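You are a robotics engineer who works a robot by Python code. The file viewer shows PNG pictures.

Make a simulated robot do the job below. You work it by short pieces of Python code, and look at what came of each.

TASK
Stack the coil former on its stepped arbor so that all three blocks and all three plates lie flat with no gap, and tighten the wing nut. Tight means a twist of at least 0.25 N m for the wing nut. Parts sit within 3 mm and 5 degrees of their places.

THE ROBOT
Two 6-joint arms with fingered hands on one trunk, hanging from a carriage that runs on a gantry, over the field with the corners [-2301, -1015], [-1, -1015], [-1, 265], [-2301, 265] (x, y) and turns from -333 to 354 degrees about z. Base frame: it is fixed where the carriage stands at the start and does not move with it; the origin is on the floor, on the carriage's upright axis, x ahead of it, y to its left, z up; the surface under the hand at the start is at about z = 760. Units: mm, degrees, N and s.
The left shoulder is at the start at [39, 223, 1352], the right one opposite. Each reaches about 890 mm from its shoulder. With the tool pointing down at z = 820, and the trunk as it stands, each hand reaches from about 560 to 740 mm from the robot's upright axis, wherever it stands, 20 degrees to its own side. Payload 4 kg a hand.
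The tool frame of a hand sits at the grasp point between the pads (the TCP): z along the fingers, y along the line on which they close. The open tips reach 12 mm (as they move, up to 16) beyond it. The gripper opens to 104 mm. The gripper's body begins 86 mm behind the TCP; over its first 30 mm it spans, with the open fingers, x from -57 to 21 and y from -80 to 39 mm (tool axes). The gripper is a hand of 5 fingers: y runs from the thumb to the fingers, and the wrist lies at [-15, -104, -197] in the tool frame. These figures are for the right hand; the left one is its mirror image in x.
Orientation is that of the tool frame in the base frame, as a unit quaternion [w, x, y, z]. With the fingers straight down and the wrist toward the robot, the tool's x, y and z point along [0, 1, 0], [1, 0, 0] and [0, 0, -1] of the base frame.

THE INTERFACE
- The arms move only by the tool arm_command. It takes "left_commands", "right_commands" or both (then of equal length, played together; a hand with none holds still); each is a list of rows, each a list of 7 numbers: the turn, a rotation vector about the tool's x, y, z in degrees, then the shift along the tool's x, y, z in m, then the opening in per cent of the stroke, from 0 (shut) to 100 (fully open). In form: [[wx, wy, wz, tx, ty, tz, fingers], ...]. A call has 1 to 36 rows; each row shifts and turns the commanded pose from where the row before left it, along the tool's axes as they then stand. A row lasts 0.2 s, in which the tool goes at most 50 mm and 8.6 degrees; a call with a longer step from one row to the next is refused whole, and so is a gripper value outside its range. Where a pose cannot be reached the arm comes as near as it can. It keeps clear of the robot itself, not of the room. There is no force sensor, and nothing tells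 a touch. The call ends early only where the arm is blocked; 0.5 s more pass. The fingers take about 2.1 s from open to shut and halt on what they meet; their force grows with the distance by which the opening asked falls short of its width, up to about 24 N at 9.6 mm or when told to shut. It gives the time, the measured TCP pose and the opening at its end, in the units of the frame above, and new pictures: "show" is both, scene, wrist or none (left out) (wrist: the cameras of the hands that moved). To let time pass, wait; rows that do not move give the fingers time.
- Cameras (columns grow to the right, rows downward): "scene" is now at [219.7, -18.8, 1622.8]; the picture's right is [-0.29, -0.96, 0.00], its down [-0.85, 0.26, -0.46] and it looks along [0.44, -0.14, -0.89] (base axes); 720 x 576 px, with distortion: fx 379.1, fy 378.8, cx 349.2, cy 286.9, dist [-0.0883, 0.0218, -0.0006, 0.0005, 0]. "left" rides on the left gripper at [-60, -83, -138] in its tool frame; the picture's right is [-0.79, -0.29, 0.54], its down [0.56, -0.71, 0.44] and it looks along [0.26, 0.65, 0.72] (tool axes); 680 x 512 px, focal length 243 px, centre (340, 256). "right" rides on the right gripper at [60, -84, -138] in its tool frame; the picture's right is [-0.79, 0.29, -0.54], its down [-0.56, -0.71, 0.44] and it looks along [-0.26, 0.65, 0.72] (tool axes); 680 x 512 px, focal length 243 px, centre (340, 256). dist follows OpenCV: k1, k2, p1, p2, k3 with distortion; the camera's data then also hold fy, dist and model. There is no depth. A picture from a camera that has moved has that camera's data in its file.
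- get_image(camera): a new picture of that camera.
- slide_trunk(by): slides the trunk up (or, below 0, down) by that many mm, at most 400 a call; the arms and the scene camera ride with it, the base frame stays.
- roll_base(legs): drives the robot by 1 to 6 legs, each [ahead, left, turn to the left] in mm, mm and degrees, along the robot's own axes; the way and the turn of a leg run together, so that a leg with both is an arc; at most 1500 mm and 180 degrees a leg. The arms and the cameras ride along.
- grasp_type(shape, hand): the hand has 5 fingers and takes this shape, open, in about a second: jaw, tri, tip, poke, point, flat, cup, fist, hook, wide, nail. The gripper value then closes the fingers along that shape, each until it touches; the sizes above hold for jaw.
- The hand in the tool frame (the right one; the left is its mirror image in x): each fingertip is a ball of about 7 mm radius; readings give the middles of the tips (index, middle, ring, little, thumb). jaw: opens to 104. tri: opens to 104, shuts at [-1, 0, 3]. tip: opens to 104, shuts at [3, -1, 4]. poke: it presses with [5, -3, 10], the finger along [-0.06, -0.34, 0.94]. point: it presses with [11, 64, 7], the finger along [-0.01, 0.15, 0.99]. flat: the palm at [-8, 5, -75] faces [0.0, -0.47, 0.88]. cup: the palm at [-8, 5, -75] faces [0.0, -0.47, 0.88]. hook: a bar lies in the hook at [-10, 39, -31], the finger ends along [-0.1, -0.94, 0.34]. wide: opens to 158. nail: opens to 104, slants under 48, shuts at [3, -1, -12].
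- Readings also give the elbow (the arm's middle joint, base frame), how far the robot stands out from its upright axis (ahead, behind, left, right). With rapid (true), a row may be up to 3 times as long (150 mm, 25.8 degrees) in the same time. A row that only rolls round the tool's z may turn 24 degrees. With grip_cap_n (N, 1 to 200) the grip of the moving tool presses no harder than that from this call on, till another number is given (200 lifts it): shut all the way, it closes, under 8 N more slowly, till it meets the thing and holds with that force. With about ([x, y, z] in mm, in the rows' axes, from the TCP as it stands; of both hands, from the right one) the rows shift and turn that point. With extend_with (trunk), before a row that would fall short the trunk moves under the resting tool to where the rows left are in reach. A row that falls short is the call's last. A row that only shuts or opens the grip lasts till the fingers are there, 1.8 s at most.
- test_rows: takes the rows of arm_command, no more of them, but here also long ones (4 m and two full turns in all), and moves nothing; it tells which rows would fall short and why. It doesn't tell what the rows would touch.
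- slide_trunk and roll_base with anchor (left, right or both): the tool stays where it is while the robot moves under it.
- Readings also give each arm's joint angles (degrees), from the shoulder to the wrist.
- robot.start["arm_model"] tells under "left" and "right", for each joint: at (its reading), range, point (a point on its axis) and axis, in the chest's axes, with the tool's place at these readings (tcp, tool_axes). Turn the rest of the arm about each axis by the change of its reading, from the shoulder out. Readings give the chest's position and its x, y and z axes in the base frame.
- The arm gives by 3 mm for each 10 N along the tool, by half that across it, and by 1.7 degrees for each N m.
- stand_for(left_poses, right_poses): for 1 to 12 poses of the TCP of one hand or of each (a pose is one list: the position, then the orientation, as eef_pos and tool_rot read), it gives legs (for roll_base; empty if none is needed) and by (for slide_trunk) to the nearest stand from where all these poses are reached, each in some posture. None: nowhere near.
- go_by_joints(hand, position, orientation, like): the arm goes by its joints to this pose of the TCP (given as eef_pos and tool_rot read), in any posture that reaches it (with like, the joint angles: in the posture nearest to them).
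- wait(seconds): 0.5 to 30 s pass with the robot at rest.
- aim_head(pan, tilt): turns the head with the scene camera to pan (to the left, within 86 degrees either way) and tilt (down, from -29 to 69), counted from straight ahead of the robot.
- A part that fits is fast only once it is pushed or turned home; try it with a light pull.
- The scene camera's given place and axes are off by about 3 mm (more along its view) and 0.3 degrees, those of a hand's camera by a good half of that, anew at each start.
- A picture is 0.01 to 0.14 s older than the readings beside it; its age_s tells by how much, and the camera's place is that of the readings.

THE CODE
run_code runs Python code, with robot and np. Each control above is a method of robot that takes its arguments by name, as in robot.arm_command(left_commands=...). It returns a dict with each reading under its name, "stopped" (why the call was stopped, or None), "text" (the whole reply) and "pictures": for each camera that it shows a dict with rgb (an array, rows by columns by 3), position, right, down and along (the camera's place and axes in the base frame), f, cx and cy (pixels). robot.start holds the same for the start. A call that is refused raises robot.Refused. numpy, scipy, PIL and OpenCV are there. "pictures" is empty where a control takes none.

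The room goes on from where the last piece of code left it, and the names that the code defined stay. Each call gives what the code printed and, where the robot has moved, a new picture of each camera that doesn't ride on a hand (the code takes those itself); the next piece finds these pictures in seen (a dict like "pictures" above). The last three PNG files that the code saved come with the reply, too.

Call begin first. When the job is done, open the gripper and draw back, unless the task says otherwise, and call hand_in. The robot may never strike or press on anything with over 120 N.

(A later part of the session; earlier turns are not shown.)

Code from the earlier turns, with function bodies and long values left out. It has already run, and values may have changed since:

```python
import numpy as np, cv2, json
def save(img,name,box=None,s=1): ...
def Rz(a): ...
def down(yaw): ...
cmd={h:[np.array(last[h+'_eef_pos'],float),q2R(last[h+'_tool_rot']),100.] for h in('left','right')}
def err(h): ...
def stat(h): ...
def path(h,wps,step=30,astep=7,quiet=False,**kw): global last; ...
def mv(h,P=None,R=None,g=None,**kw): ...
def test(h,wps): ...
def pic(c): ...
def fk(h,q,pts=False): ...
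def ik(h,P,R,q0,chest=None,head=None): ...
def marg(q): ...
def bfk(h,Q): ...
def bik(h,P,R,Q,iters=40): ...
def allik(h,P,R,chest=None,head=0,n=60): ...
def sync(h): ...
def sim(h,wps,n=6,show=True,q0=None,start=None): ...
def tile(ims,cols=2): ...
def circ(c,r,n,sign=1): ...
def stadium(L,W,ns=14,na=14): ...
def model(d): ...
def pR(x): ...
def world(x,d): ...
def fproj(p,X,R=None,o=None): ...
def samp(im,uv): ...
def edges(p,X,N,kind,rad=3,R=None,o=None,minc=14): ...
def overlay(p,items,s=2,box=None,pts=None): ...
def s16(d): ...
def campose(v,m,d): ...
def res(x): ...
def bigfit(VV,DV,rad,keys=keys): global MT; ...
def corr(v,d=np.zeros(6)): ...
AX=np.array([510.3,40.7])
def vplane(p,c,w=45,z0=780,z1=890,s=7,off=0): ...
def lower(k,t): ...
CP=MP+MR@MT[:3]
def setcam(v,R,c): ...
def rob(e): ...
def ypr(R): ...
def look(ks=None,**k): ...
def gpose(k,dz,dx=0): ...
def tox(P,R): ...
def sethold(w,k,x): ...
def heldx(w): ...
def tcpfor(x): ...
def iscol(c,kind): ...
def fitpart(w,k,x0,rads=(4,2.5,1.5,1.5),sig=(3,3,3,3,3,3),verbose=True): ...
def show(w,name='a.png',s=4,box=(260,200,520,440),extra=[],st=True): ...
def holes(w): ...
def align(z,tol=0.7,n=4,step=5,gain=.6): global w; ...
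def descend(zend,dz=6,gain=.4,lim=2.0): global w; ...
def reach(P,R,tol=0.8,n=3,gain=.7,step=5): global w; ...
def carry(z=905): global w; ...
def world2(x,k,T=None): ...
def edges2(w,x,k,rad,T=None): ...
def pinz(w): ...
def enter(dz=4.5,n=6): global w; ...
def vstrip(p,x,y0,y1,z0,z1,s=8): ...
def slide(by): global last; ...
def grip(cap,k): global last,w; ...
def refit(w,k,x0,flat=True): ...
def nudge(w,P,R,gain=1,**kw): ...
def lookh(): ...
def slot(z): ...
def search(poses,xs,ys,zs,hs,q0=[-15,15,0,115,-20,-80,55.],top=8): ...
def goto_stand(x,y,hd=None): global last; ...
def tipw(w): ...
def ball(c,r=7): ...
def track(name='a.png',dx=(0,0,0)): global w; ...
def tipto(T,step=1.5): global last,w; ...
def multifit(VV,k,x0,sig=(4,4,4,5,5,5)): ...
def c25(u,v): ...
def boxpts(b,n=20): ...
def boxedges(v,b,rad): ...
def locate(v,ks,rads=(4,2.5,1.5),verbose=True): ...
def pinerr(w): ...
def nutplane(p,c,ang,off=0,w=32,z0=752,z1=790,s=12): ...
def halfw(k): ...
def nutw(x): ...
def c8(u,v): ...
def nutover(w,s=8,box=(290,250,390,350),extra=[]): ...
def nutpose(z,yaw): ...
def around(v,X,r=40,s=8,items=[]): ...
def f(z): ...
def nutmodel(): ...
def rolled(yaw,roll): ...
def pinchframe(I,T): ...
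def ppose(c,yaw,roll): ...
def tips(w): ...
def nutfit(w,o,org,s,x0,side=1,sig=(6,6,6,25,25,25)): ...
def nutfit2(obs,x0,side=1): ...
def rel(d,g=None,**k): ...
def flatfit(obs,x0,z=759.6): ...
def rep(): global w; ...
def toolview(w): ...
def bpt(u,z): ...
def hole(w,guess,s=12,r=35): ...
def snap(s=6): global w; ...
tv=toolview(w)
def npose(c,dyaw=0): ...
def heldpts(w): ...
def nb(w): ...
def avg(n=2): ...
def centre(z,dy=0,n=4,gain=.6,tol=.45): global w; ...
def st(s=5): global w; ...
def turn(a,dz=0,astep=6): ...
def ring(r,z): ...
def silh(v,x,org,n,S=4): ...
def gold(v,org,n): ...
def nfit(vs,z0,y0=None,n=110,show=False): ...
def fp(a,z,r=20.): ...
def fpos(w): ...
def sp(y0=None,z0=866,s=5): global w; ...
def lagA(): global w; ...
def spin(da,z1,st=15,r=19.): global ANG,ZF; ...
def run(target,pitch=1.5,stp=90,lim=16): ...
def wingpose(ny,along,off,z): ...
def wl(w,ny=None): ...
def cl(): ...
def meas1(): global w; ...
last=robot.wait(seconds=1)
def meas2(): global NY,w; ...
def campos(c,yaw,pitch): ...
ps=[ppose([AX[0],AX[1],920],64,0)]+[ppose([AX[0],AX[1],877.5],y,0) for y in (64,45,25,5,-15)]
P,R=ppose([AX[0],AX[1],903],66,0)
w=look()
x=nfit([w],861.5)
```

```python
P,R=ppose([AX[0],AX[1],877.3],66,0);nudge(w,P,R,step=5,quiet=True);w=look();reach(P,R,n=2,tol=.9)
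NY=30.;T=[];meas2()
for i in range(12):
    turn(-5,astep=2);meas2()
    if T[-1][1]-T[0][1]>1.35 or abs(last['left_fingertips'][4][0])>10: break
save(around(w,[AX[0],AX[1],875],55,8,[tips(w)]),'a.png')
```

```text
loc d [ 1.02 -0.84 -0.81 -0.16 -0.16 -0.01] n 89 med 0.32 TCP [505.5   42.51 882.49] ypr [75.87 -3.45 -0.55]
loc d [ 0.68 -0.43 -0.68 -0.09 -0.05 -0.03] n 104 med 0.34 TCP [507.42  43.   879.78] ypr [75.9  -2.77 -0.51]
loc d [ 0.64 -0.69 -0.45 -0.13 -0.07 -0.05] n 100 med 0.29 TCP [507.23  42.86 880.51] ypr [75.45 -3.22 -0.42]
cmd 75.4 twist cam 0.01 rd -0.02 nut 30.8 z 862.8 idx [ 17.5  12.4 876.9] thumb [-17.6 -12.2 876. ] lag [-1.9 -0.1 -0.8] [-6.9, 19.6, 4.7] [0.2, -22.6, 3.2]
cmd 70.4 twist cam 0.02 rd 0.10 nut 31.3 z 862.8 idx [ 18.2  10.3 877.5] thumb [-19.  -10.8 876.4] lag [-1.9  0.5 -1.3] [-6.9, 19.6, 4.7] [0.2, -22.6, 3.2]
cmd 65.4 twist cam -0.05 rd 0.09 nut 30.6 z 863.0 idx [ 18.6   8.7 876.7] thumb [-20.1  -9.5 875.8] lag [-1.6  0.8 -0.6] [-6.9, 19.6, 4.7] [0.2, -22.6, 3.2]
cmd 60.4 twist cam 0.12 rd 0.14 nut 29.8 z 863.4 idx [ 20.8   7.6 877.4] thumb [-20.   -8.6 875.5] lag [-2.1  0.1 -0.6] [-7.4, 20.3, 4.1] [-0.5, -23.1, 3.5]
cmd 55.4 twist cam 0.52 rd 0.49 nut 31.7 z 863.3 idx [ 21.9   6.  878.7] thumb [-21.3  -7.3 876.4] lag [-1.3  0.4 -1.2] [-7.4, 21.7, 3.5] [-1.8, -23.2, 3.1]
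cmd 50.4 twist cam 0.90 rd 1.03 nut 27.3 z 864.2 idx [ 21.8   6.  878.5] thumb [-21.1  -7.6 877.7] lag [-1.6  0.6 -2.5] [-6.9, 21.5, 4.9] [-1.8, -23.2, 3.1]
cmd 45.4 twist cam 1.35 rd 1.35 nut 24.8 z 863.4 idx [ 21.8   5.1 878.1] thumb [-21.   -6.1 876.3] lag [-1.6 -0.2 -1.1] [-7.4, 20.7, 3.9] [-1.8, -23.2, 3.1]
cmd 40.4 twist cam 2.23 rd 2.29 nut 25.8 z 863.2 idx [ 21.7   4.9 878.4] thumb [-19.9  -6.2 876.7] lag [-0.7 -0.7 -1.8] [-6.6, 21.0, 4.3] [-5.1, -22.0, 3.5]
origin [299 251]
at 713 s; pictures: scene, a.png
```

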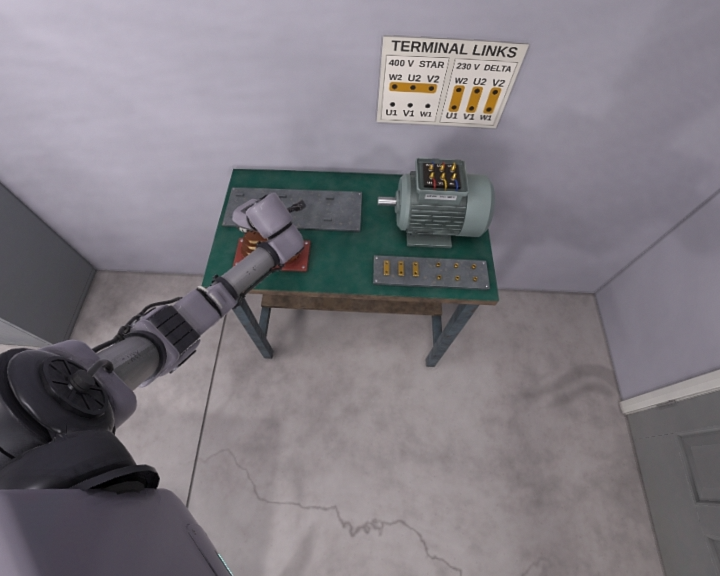

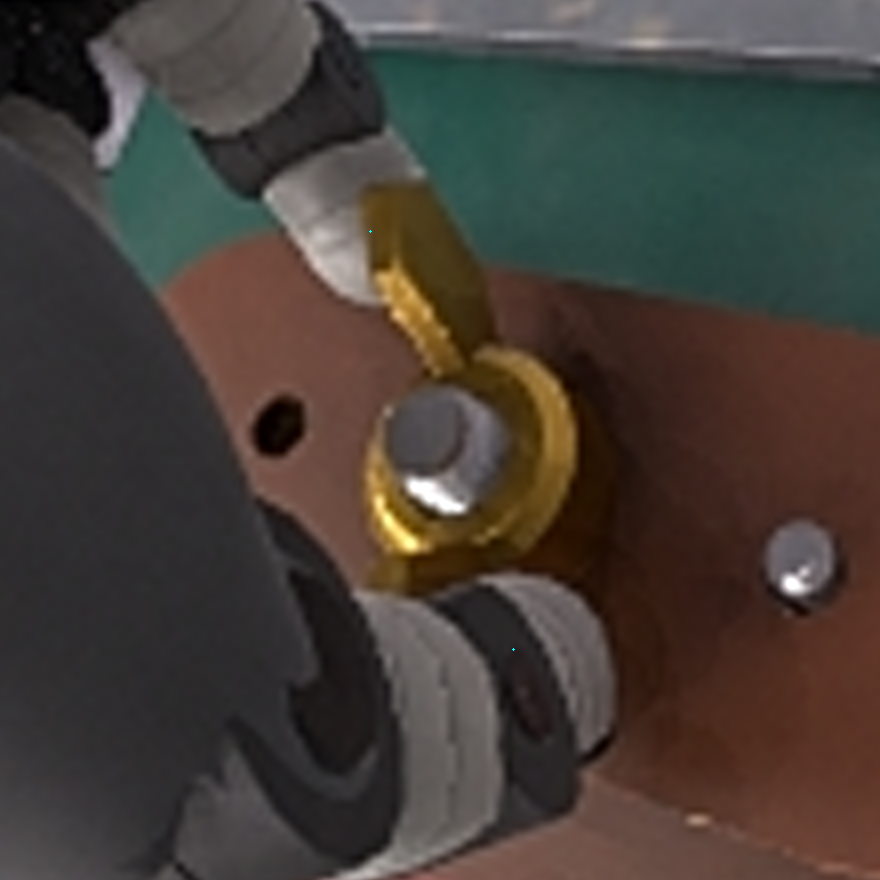

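```python
for a in (5,5,6,6):
    turn(a,astep=2);meas2()
rel([0,0,45],step=8)
turn(-40);w=look();print(nfit([w],861.5));wa=w
turn(-40);w=look();print(nfit([w],861.5));wb=w
save(tile([around(v,[AX[0],AX[1],870],80,4,[]) for v in (wa,wb)],2),'a.png')
```

```text
cmd 45.4 twist cam 1.52 rd 1.35 nut 25.5 z 863.7 idx [ 22.5   5.8 878.1] thumb [-20.5  -6.2 876.7] lag [-1.4  0.  -1.8] [-6.8, 21.9, 4.7] [-2.2, -22.6, 3.4]
cmd 50.4 twist cam 1.10 rd 1.13 nut 26.2 z 862.9 idx [ 21.6   5.  878.7] thumb [-20.3  -6.3 876.8] lag [-2.4  1.1 -1.7] [-7.2, 20.7, 3.9] [0.5, -22.0, 3.3]
cmd 56.4 twist cam 0.52 rd 0.43 nut 25.4 z 863.4 idx [ 20.   6. 878.] thumb [-20.9  -6.1 876. ] lag [-3.1  1.1 -1.3] [-7.3, 19.0, 4.2] [3.8, -22.3, 3.5]
cmd 62.4 twist cam 0.34 rd 0.39 nut 26.1 z 862.8 idx [ 14.6   7.  878.9] thumb [-18.4  -7.1 876.9] lag [-1.3  1.1 -1.1] [-6.7, 15.7, 2.9] [1.7, -19.2, 2.8]
loc d [ 0.43  0.08 -0.09  0.06  0.05  0.  ] n 162 med 0.39 TCP [509.12  43.18 926.62] ypr [22.47 -3.36 -0.5 ]
[864.03  24.18]
loc d [ 0.57 -0.   -0.03 -0.09 -0.02  0.03] n 241 med 0.34 TCP [510.97  43.52 926.73] ypr [-17.4   -3.64  -0.21]
[861.16  24.82]
origin [301 246]
origin [302 246]
at 722 s; pictures: scene, a.png
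```

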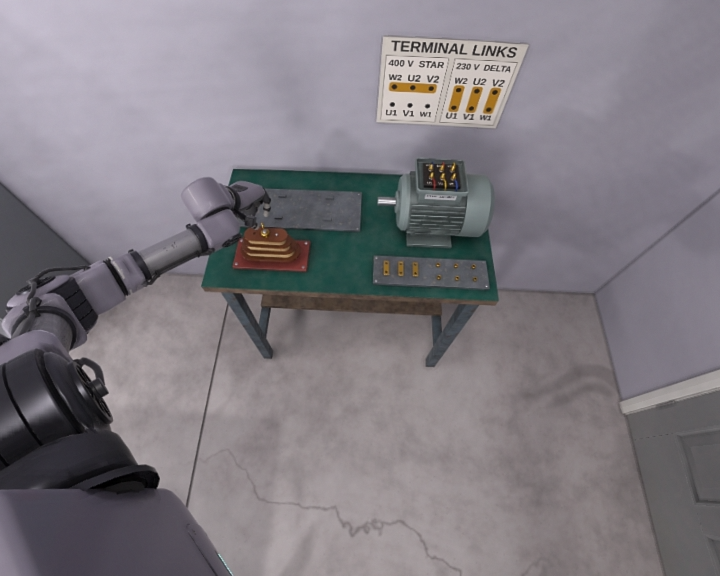

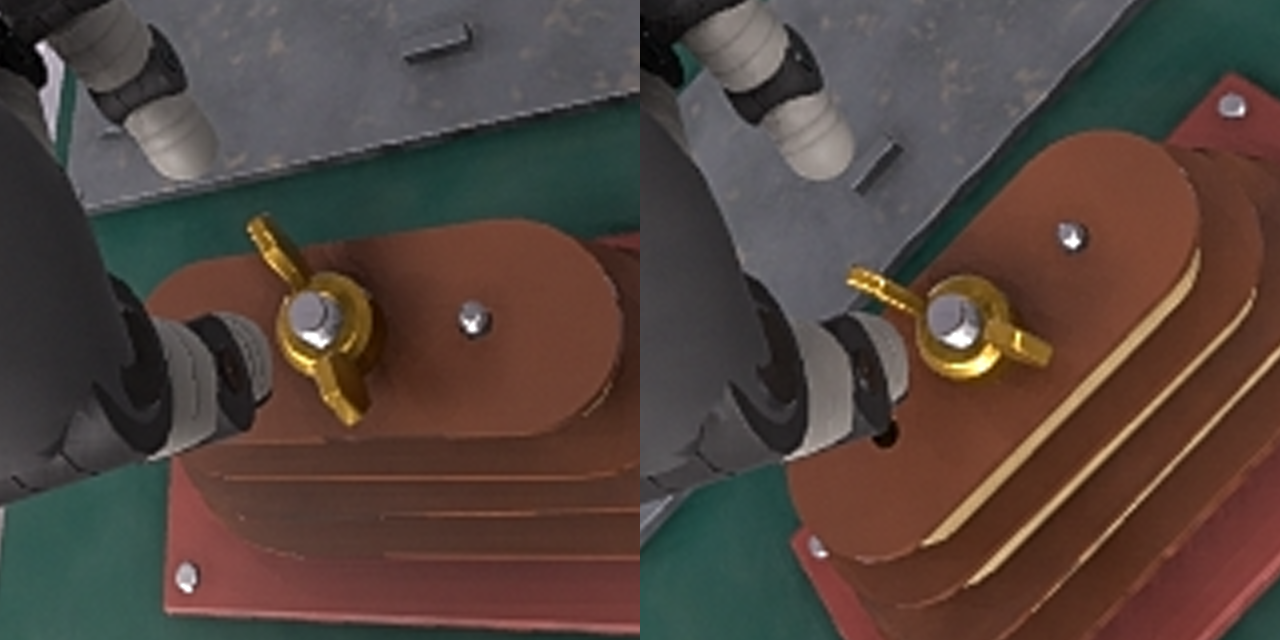

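```python
rel([-50,0,50],step=15);sync('left')
P,R=campos((335,35,835),14,72)
print('TCP',P,'wrist',P+R@[15,-104,-197],'thumb',P+R@[0,-52,-30],'body',P+R@[0,-80,-86])
d=R.T@(np.array([[490,-34,812],[490,115,812],[510,40,880],[490,40,785]])-[335,35,835]).T;print(fproj(tv,CP+d.T))
sim('left',[(P+[0,0,110],R,0),(P,R,0)])
```

```text
TCP [473.   131.58 872.35] wrist [256.4   93.03 834.31] thumb [429.73 120.79 832.16] body [369.66 105.81 822.84]
[[778.12 215.78]
 [420.82 375.1 ]
 [464.91 219.72]
 [596.4  374.21]]
[473.   131.58 982.35] [-20.  36.   0.  65. -94. -69. 148.] ok True marg 22 elbow [  42.  227. 1124.]
[473.   131.58 872.35] [   1.   27.    0.   22. -116.  -74.  173.] ok True marg -1 elbow [  82.  122. 1090.]
at 724 s; pictures: scene
```

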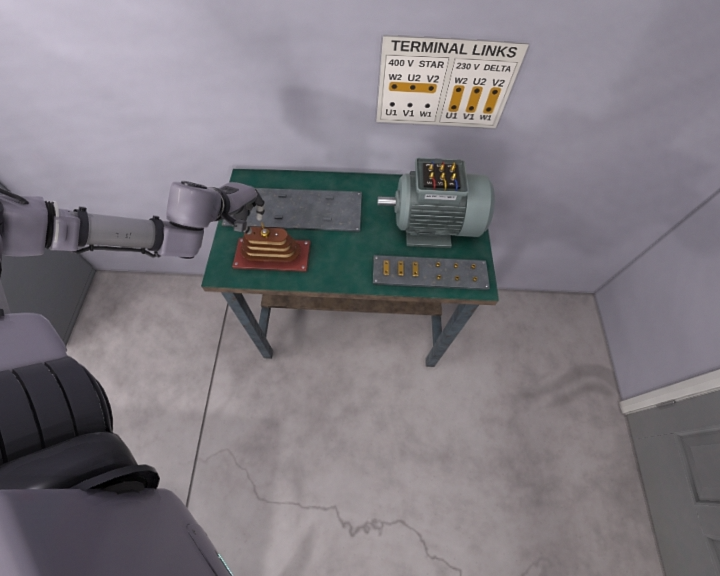

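```python
C=(300,15,838)
P,R=campos(C,6,66)
print('TCP',P,'wrist',P+R@[15,-104,-197],'thumb',P+R@[0,-52,-30],'body',P+R@[0,-80,-86])
d=R.T@(np.array([[510,-34,812],[510,115,812],[510,40,880],[490,40,785]])-C).T;print(fproj(tv,CP+d.T))
sim('left',[(P+[0,0,120],R,0)])
mv('left',P+[0,0,120],R,27,step=20,astep=5)
slide(-120)
w=pic('left');w=look();print(w['position'])
save(w['rgb'],'a.png',(380,150,680,460),3.3)
save(vstrip(w,486,-45,125,778,892,6),'b.png')
```

```text
TCP [453.13  91.75 858.7 ] wrist [230.51  83.43 843.82] thumb [404.84  86.67 823.4 ] body [342.63  80.13 820.6 ]
[[557.16 262.48]
 [378.05 357.01]
 [405.9  244.78]
 [480.34 357.29]]
[453.13  91.75 978.7 ] [-25.  37.   0.  75. -93. -62. 145.] ok True marg 22 elbow [  27.  245. 1134.]
left t 726.8 pos [452.6  92.  980.2] err [-0.53  0.25  1.5 ] rot [ 0.18  0.05 -0.18] open 28.3 J [-25.8, 36.8, 0.0, 74.4, -93.3, -62.7, 145.7]
None [-239.0, -96.0, 1279.8] [451.7, 91.6, 859.5] [453.13  91.75 858.7 ]
loc d [-0.19 -0.38 -1.08 -0.02  0.16 -0.02] n 173 med 0.23 TCP [452.84  90.2  857.68] ypr [  5.51 -65.76   0.31]
[299.36  14.03 837.52]
at 729 s; pictures: scene, a.png, b.png
```

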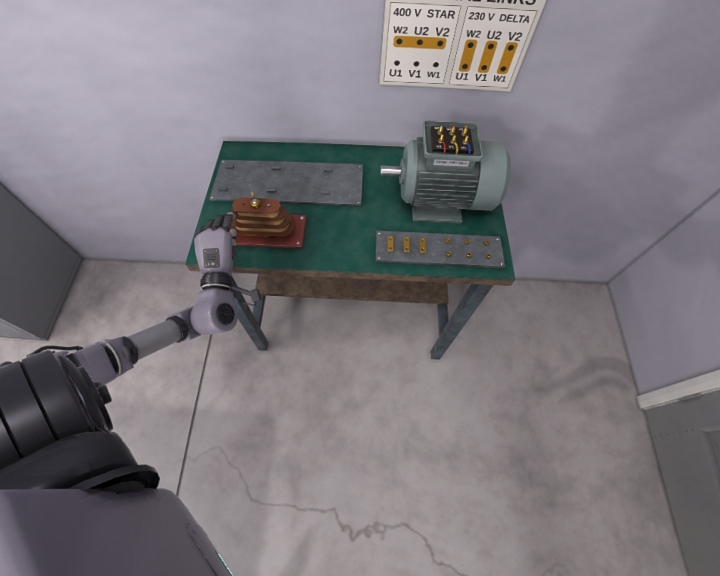

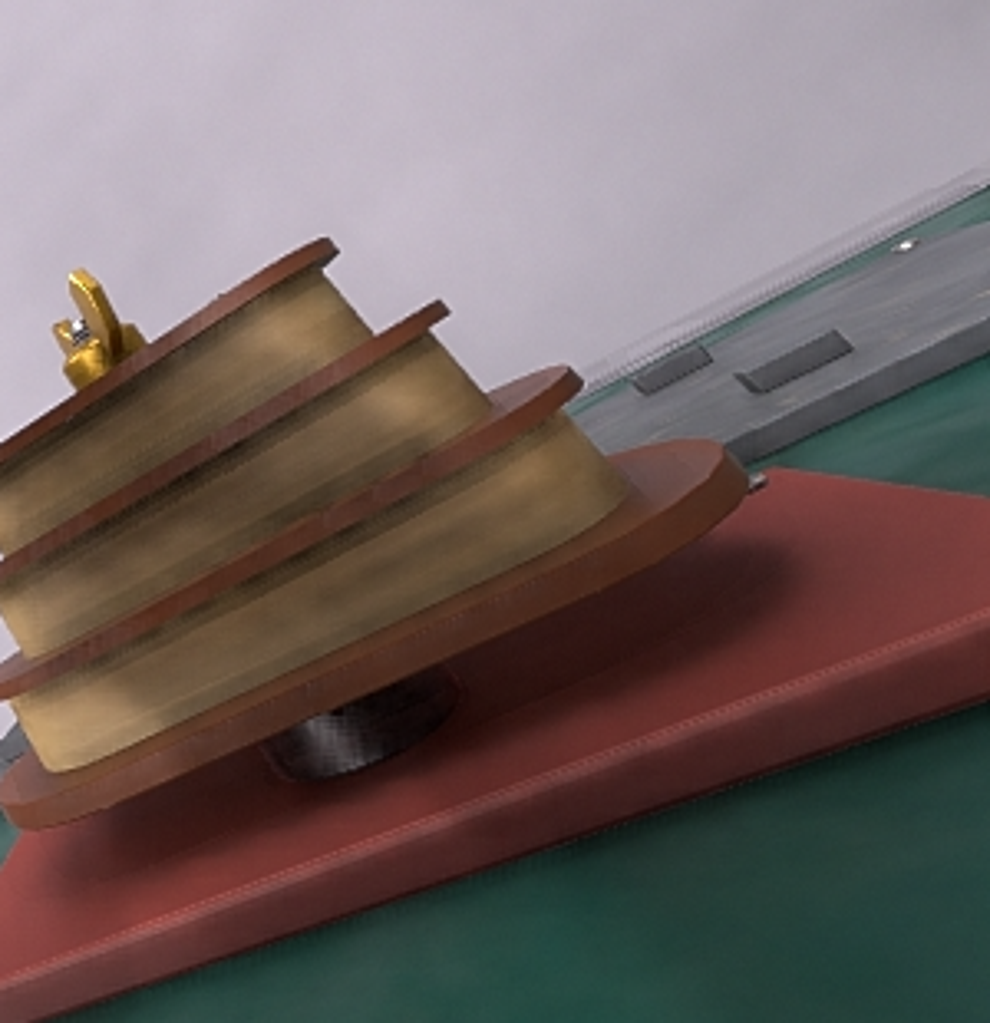

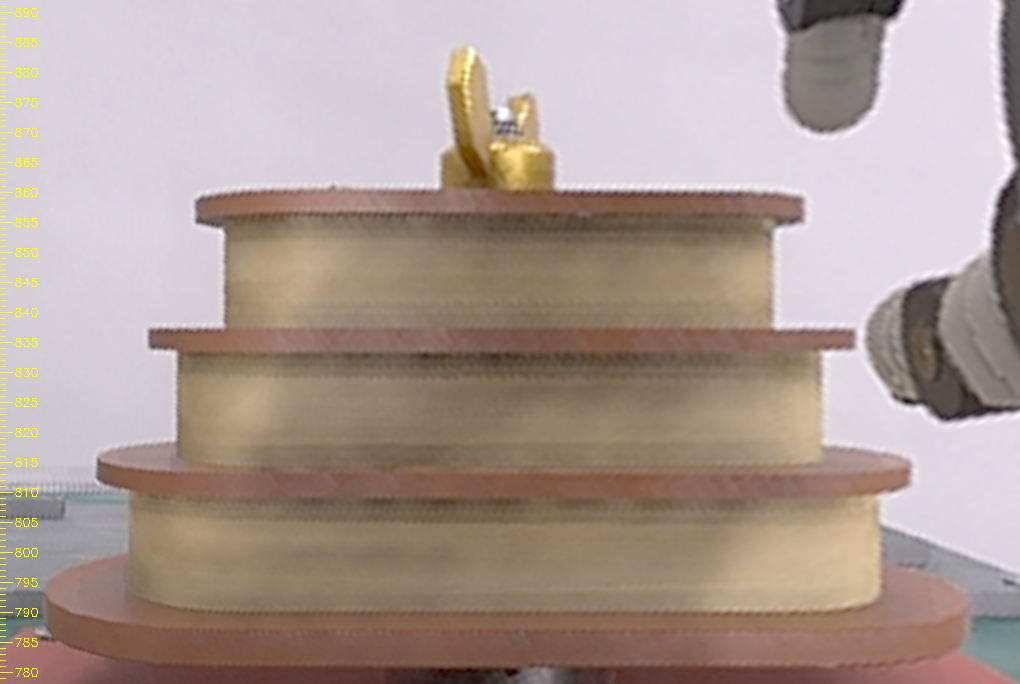

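```python
rel([-25,0,10],step=10)
slide(150)
mv('left',[330,120,1030],down(0),100,step=25,astep=6)
last=robot.grasp_type(shape='jaw',hand='left');cmd['left'][2]=100
last=robot.wait(seconds=2)
w=look();print(nfit([w],861.5),last['left_opening'],last['left_eef_pos'])
save(w['rgb'],'a.png',None,1.5)
s=pic('scene');save(s['rgb'],'b.png',(190,130,520,330),3)
```

```text
None [-239.8, -94.8, 1426.9] [426.4, 91.6, 1019.6] [ 426.7   91.6 1019.5]
left t 734.2 pos [ 376.3  105.  1024.8] err [ 46.3 -15.   -5.2] rot [  1.48 -31.35   2.71] open 94.7 J [-66.4, 74.6, 0.0, 113.0, -38.5, -71.4, 140.2]
loc d [ 0.44 -0.17 -1.03 -0.12  0.05  0.04] n 276 med 0.32 TCP [ 377.48  105.59 1022.9 ] ypr [  2.78 -31.42   0.65]
[861.25  23.59] 96.4 [377.1, 104.6, 1025.1]
at 739 s; pictures: scene, a.png, b.png
```

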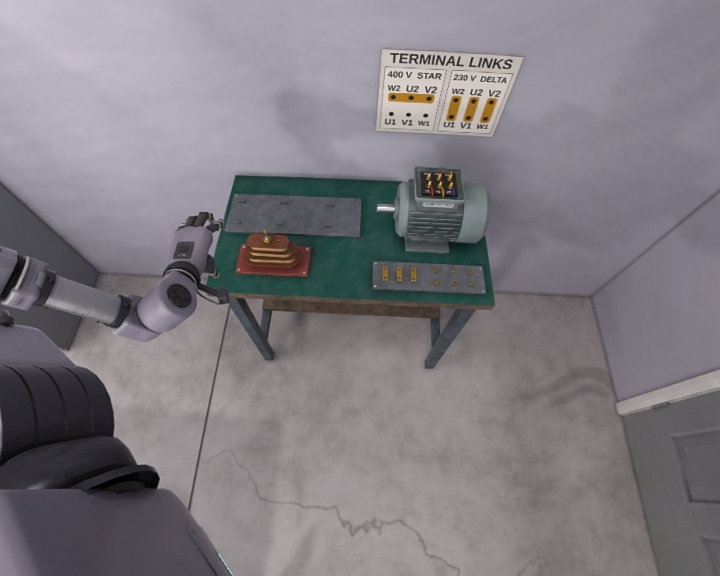

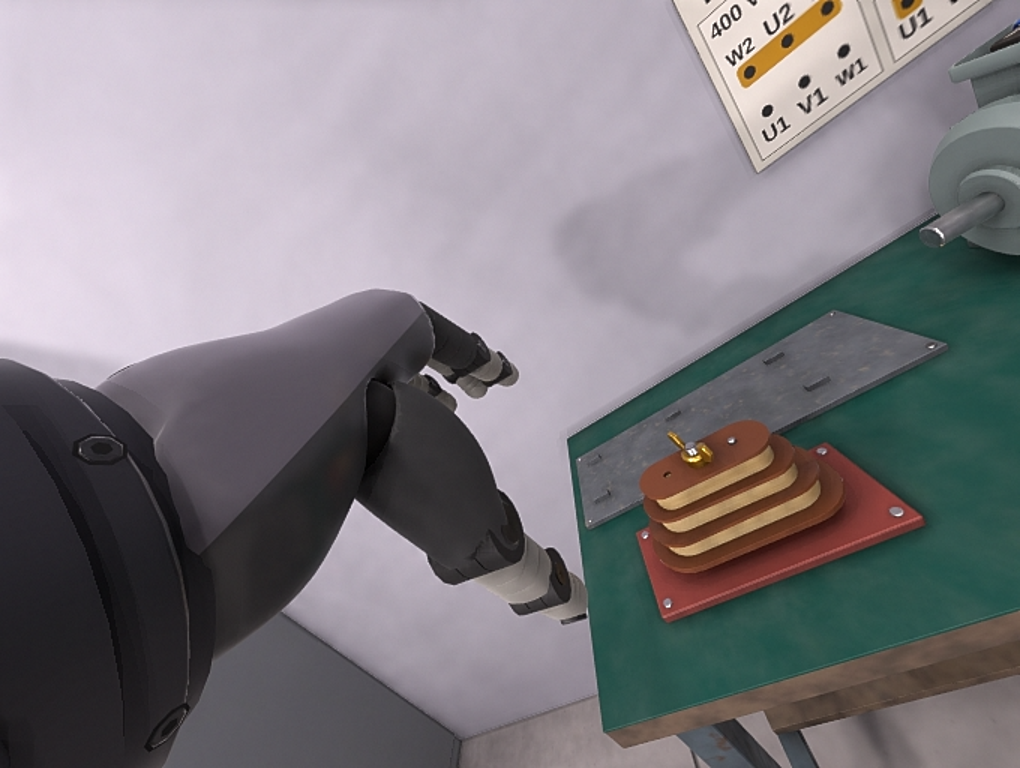

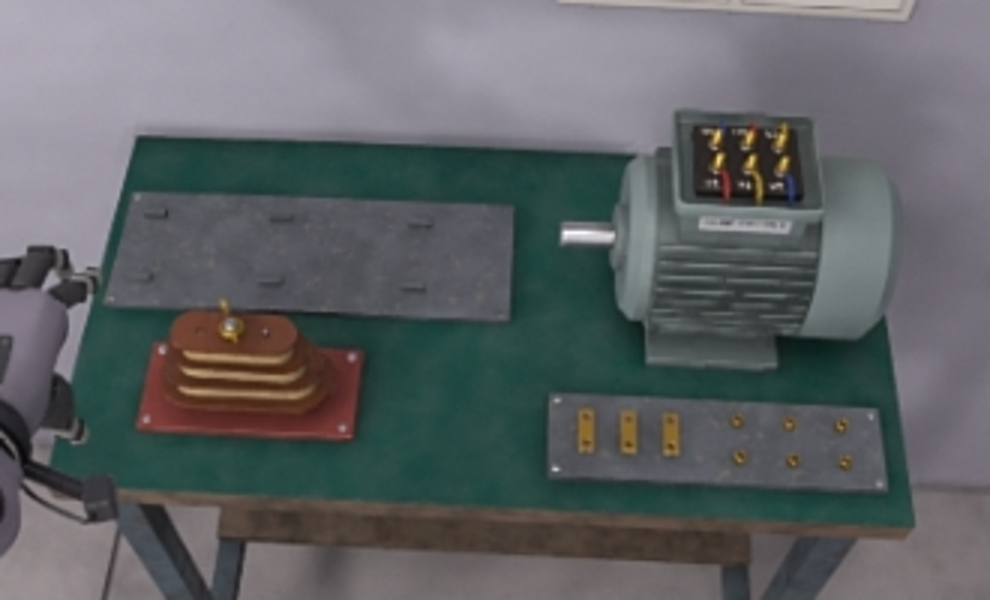

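Request:
hand_in()

```text
Handed in.
```

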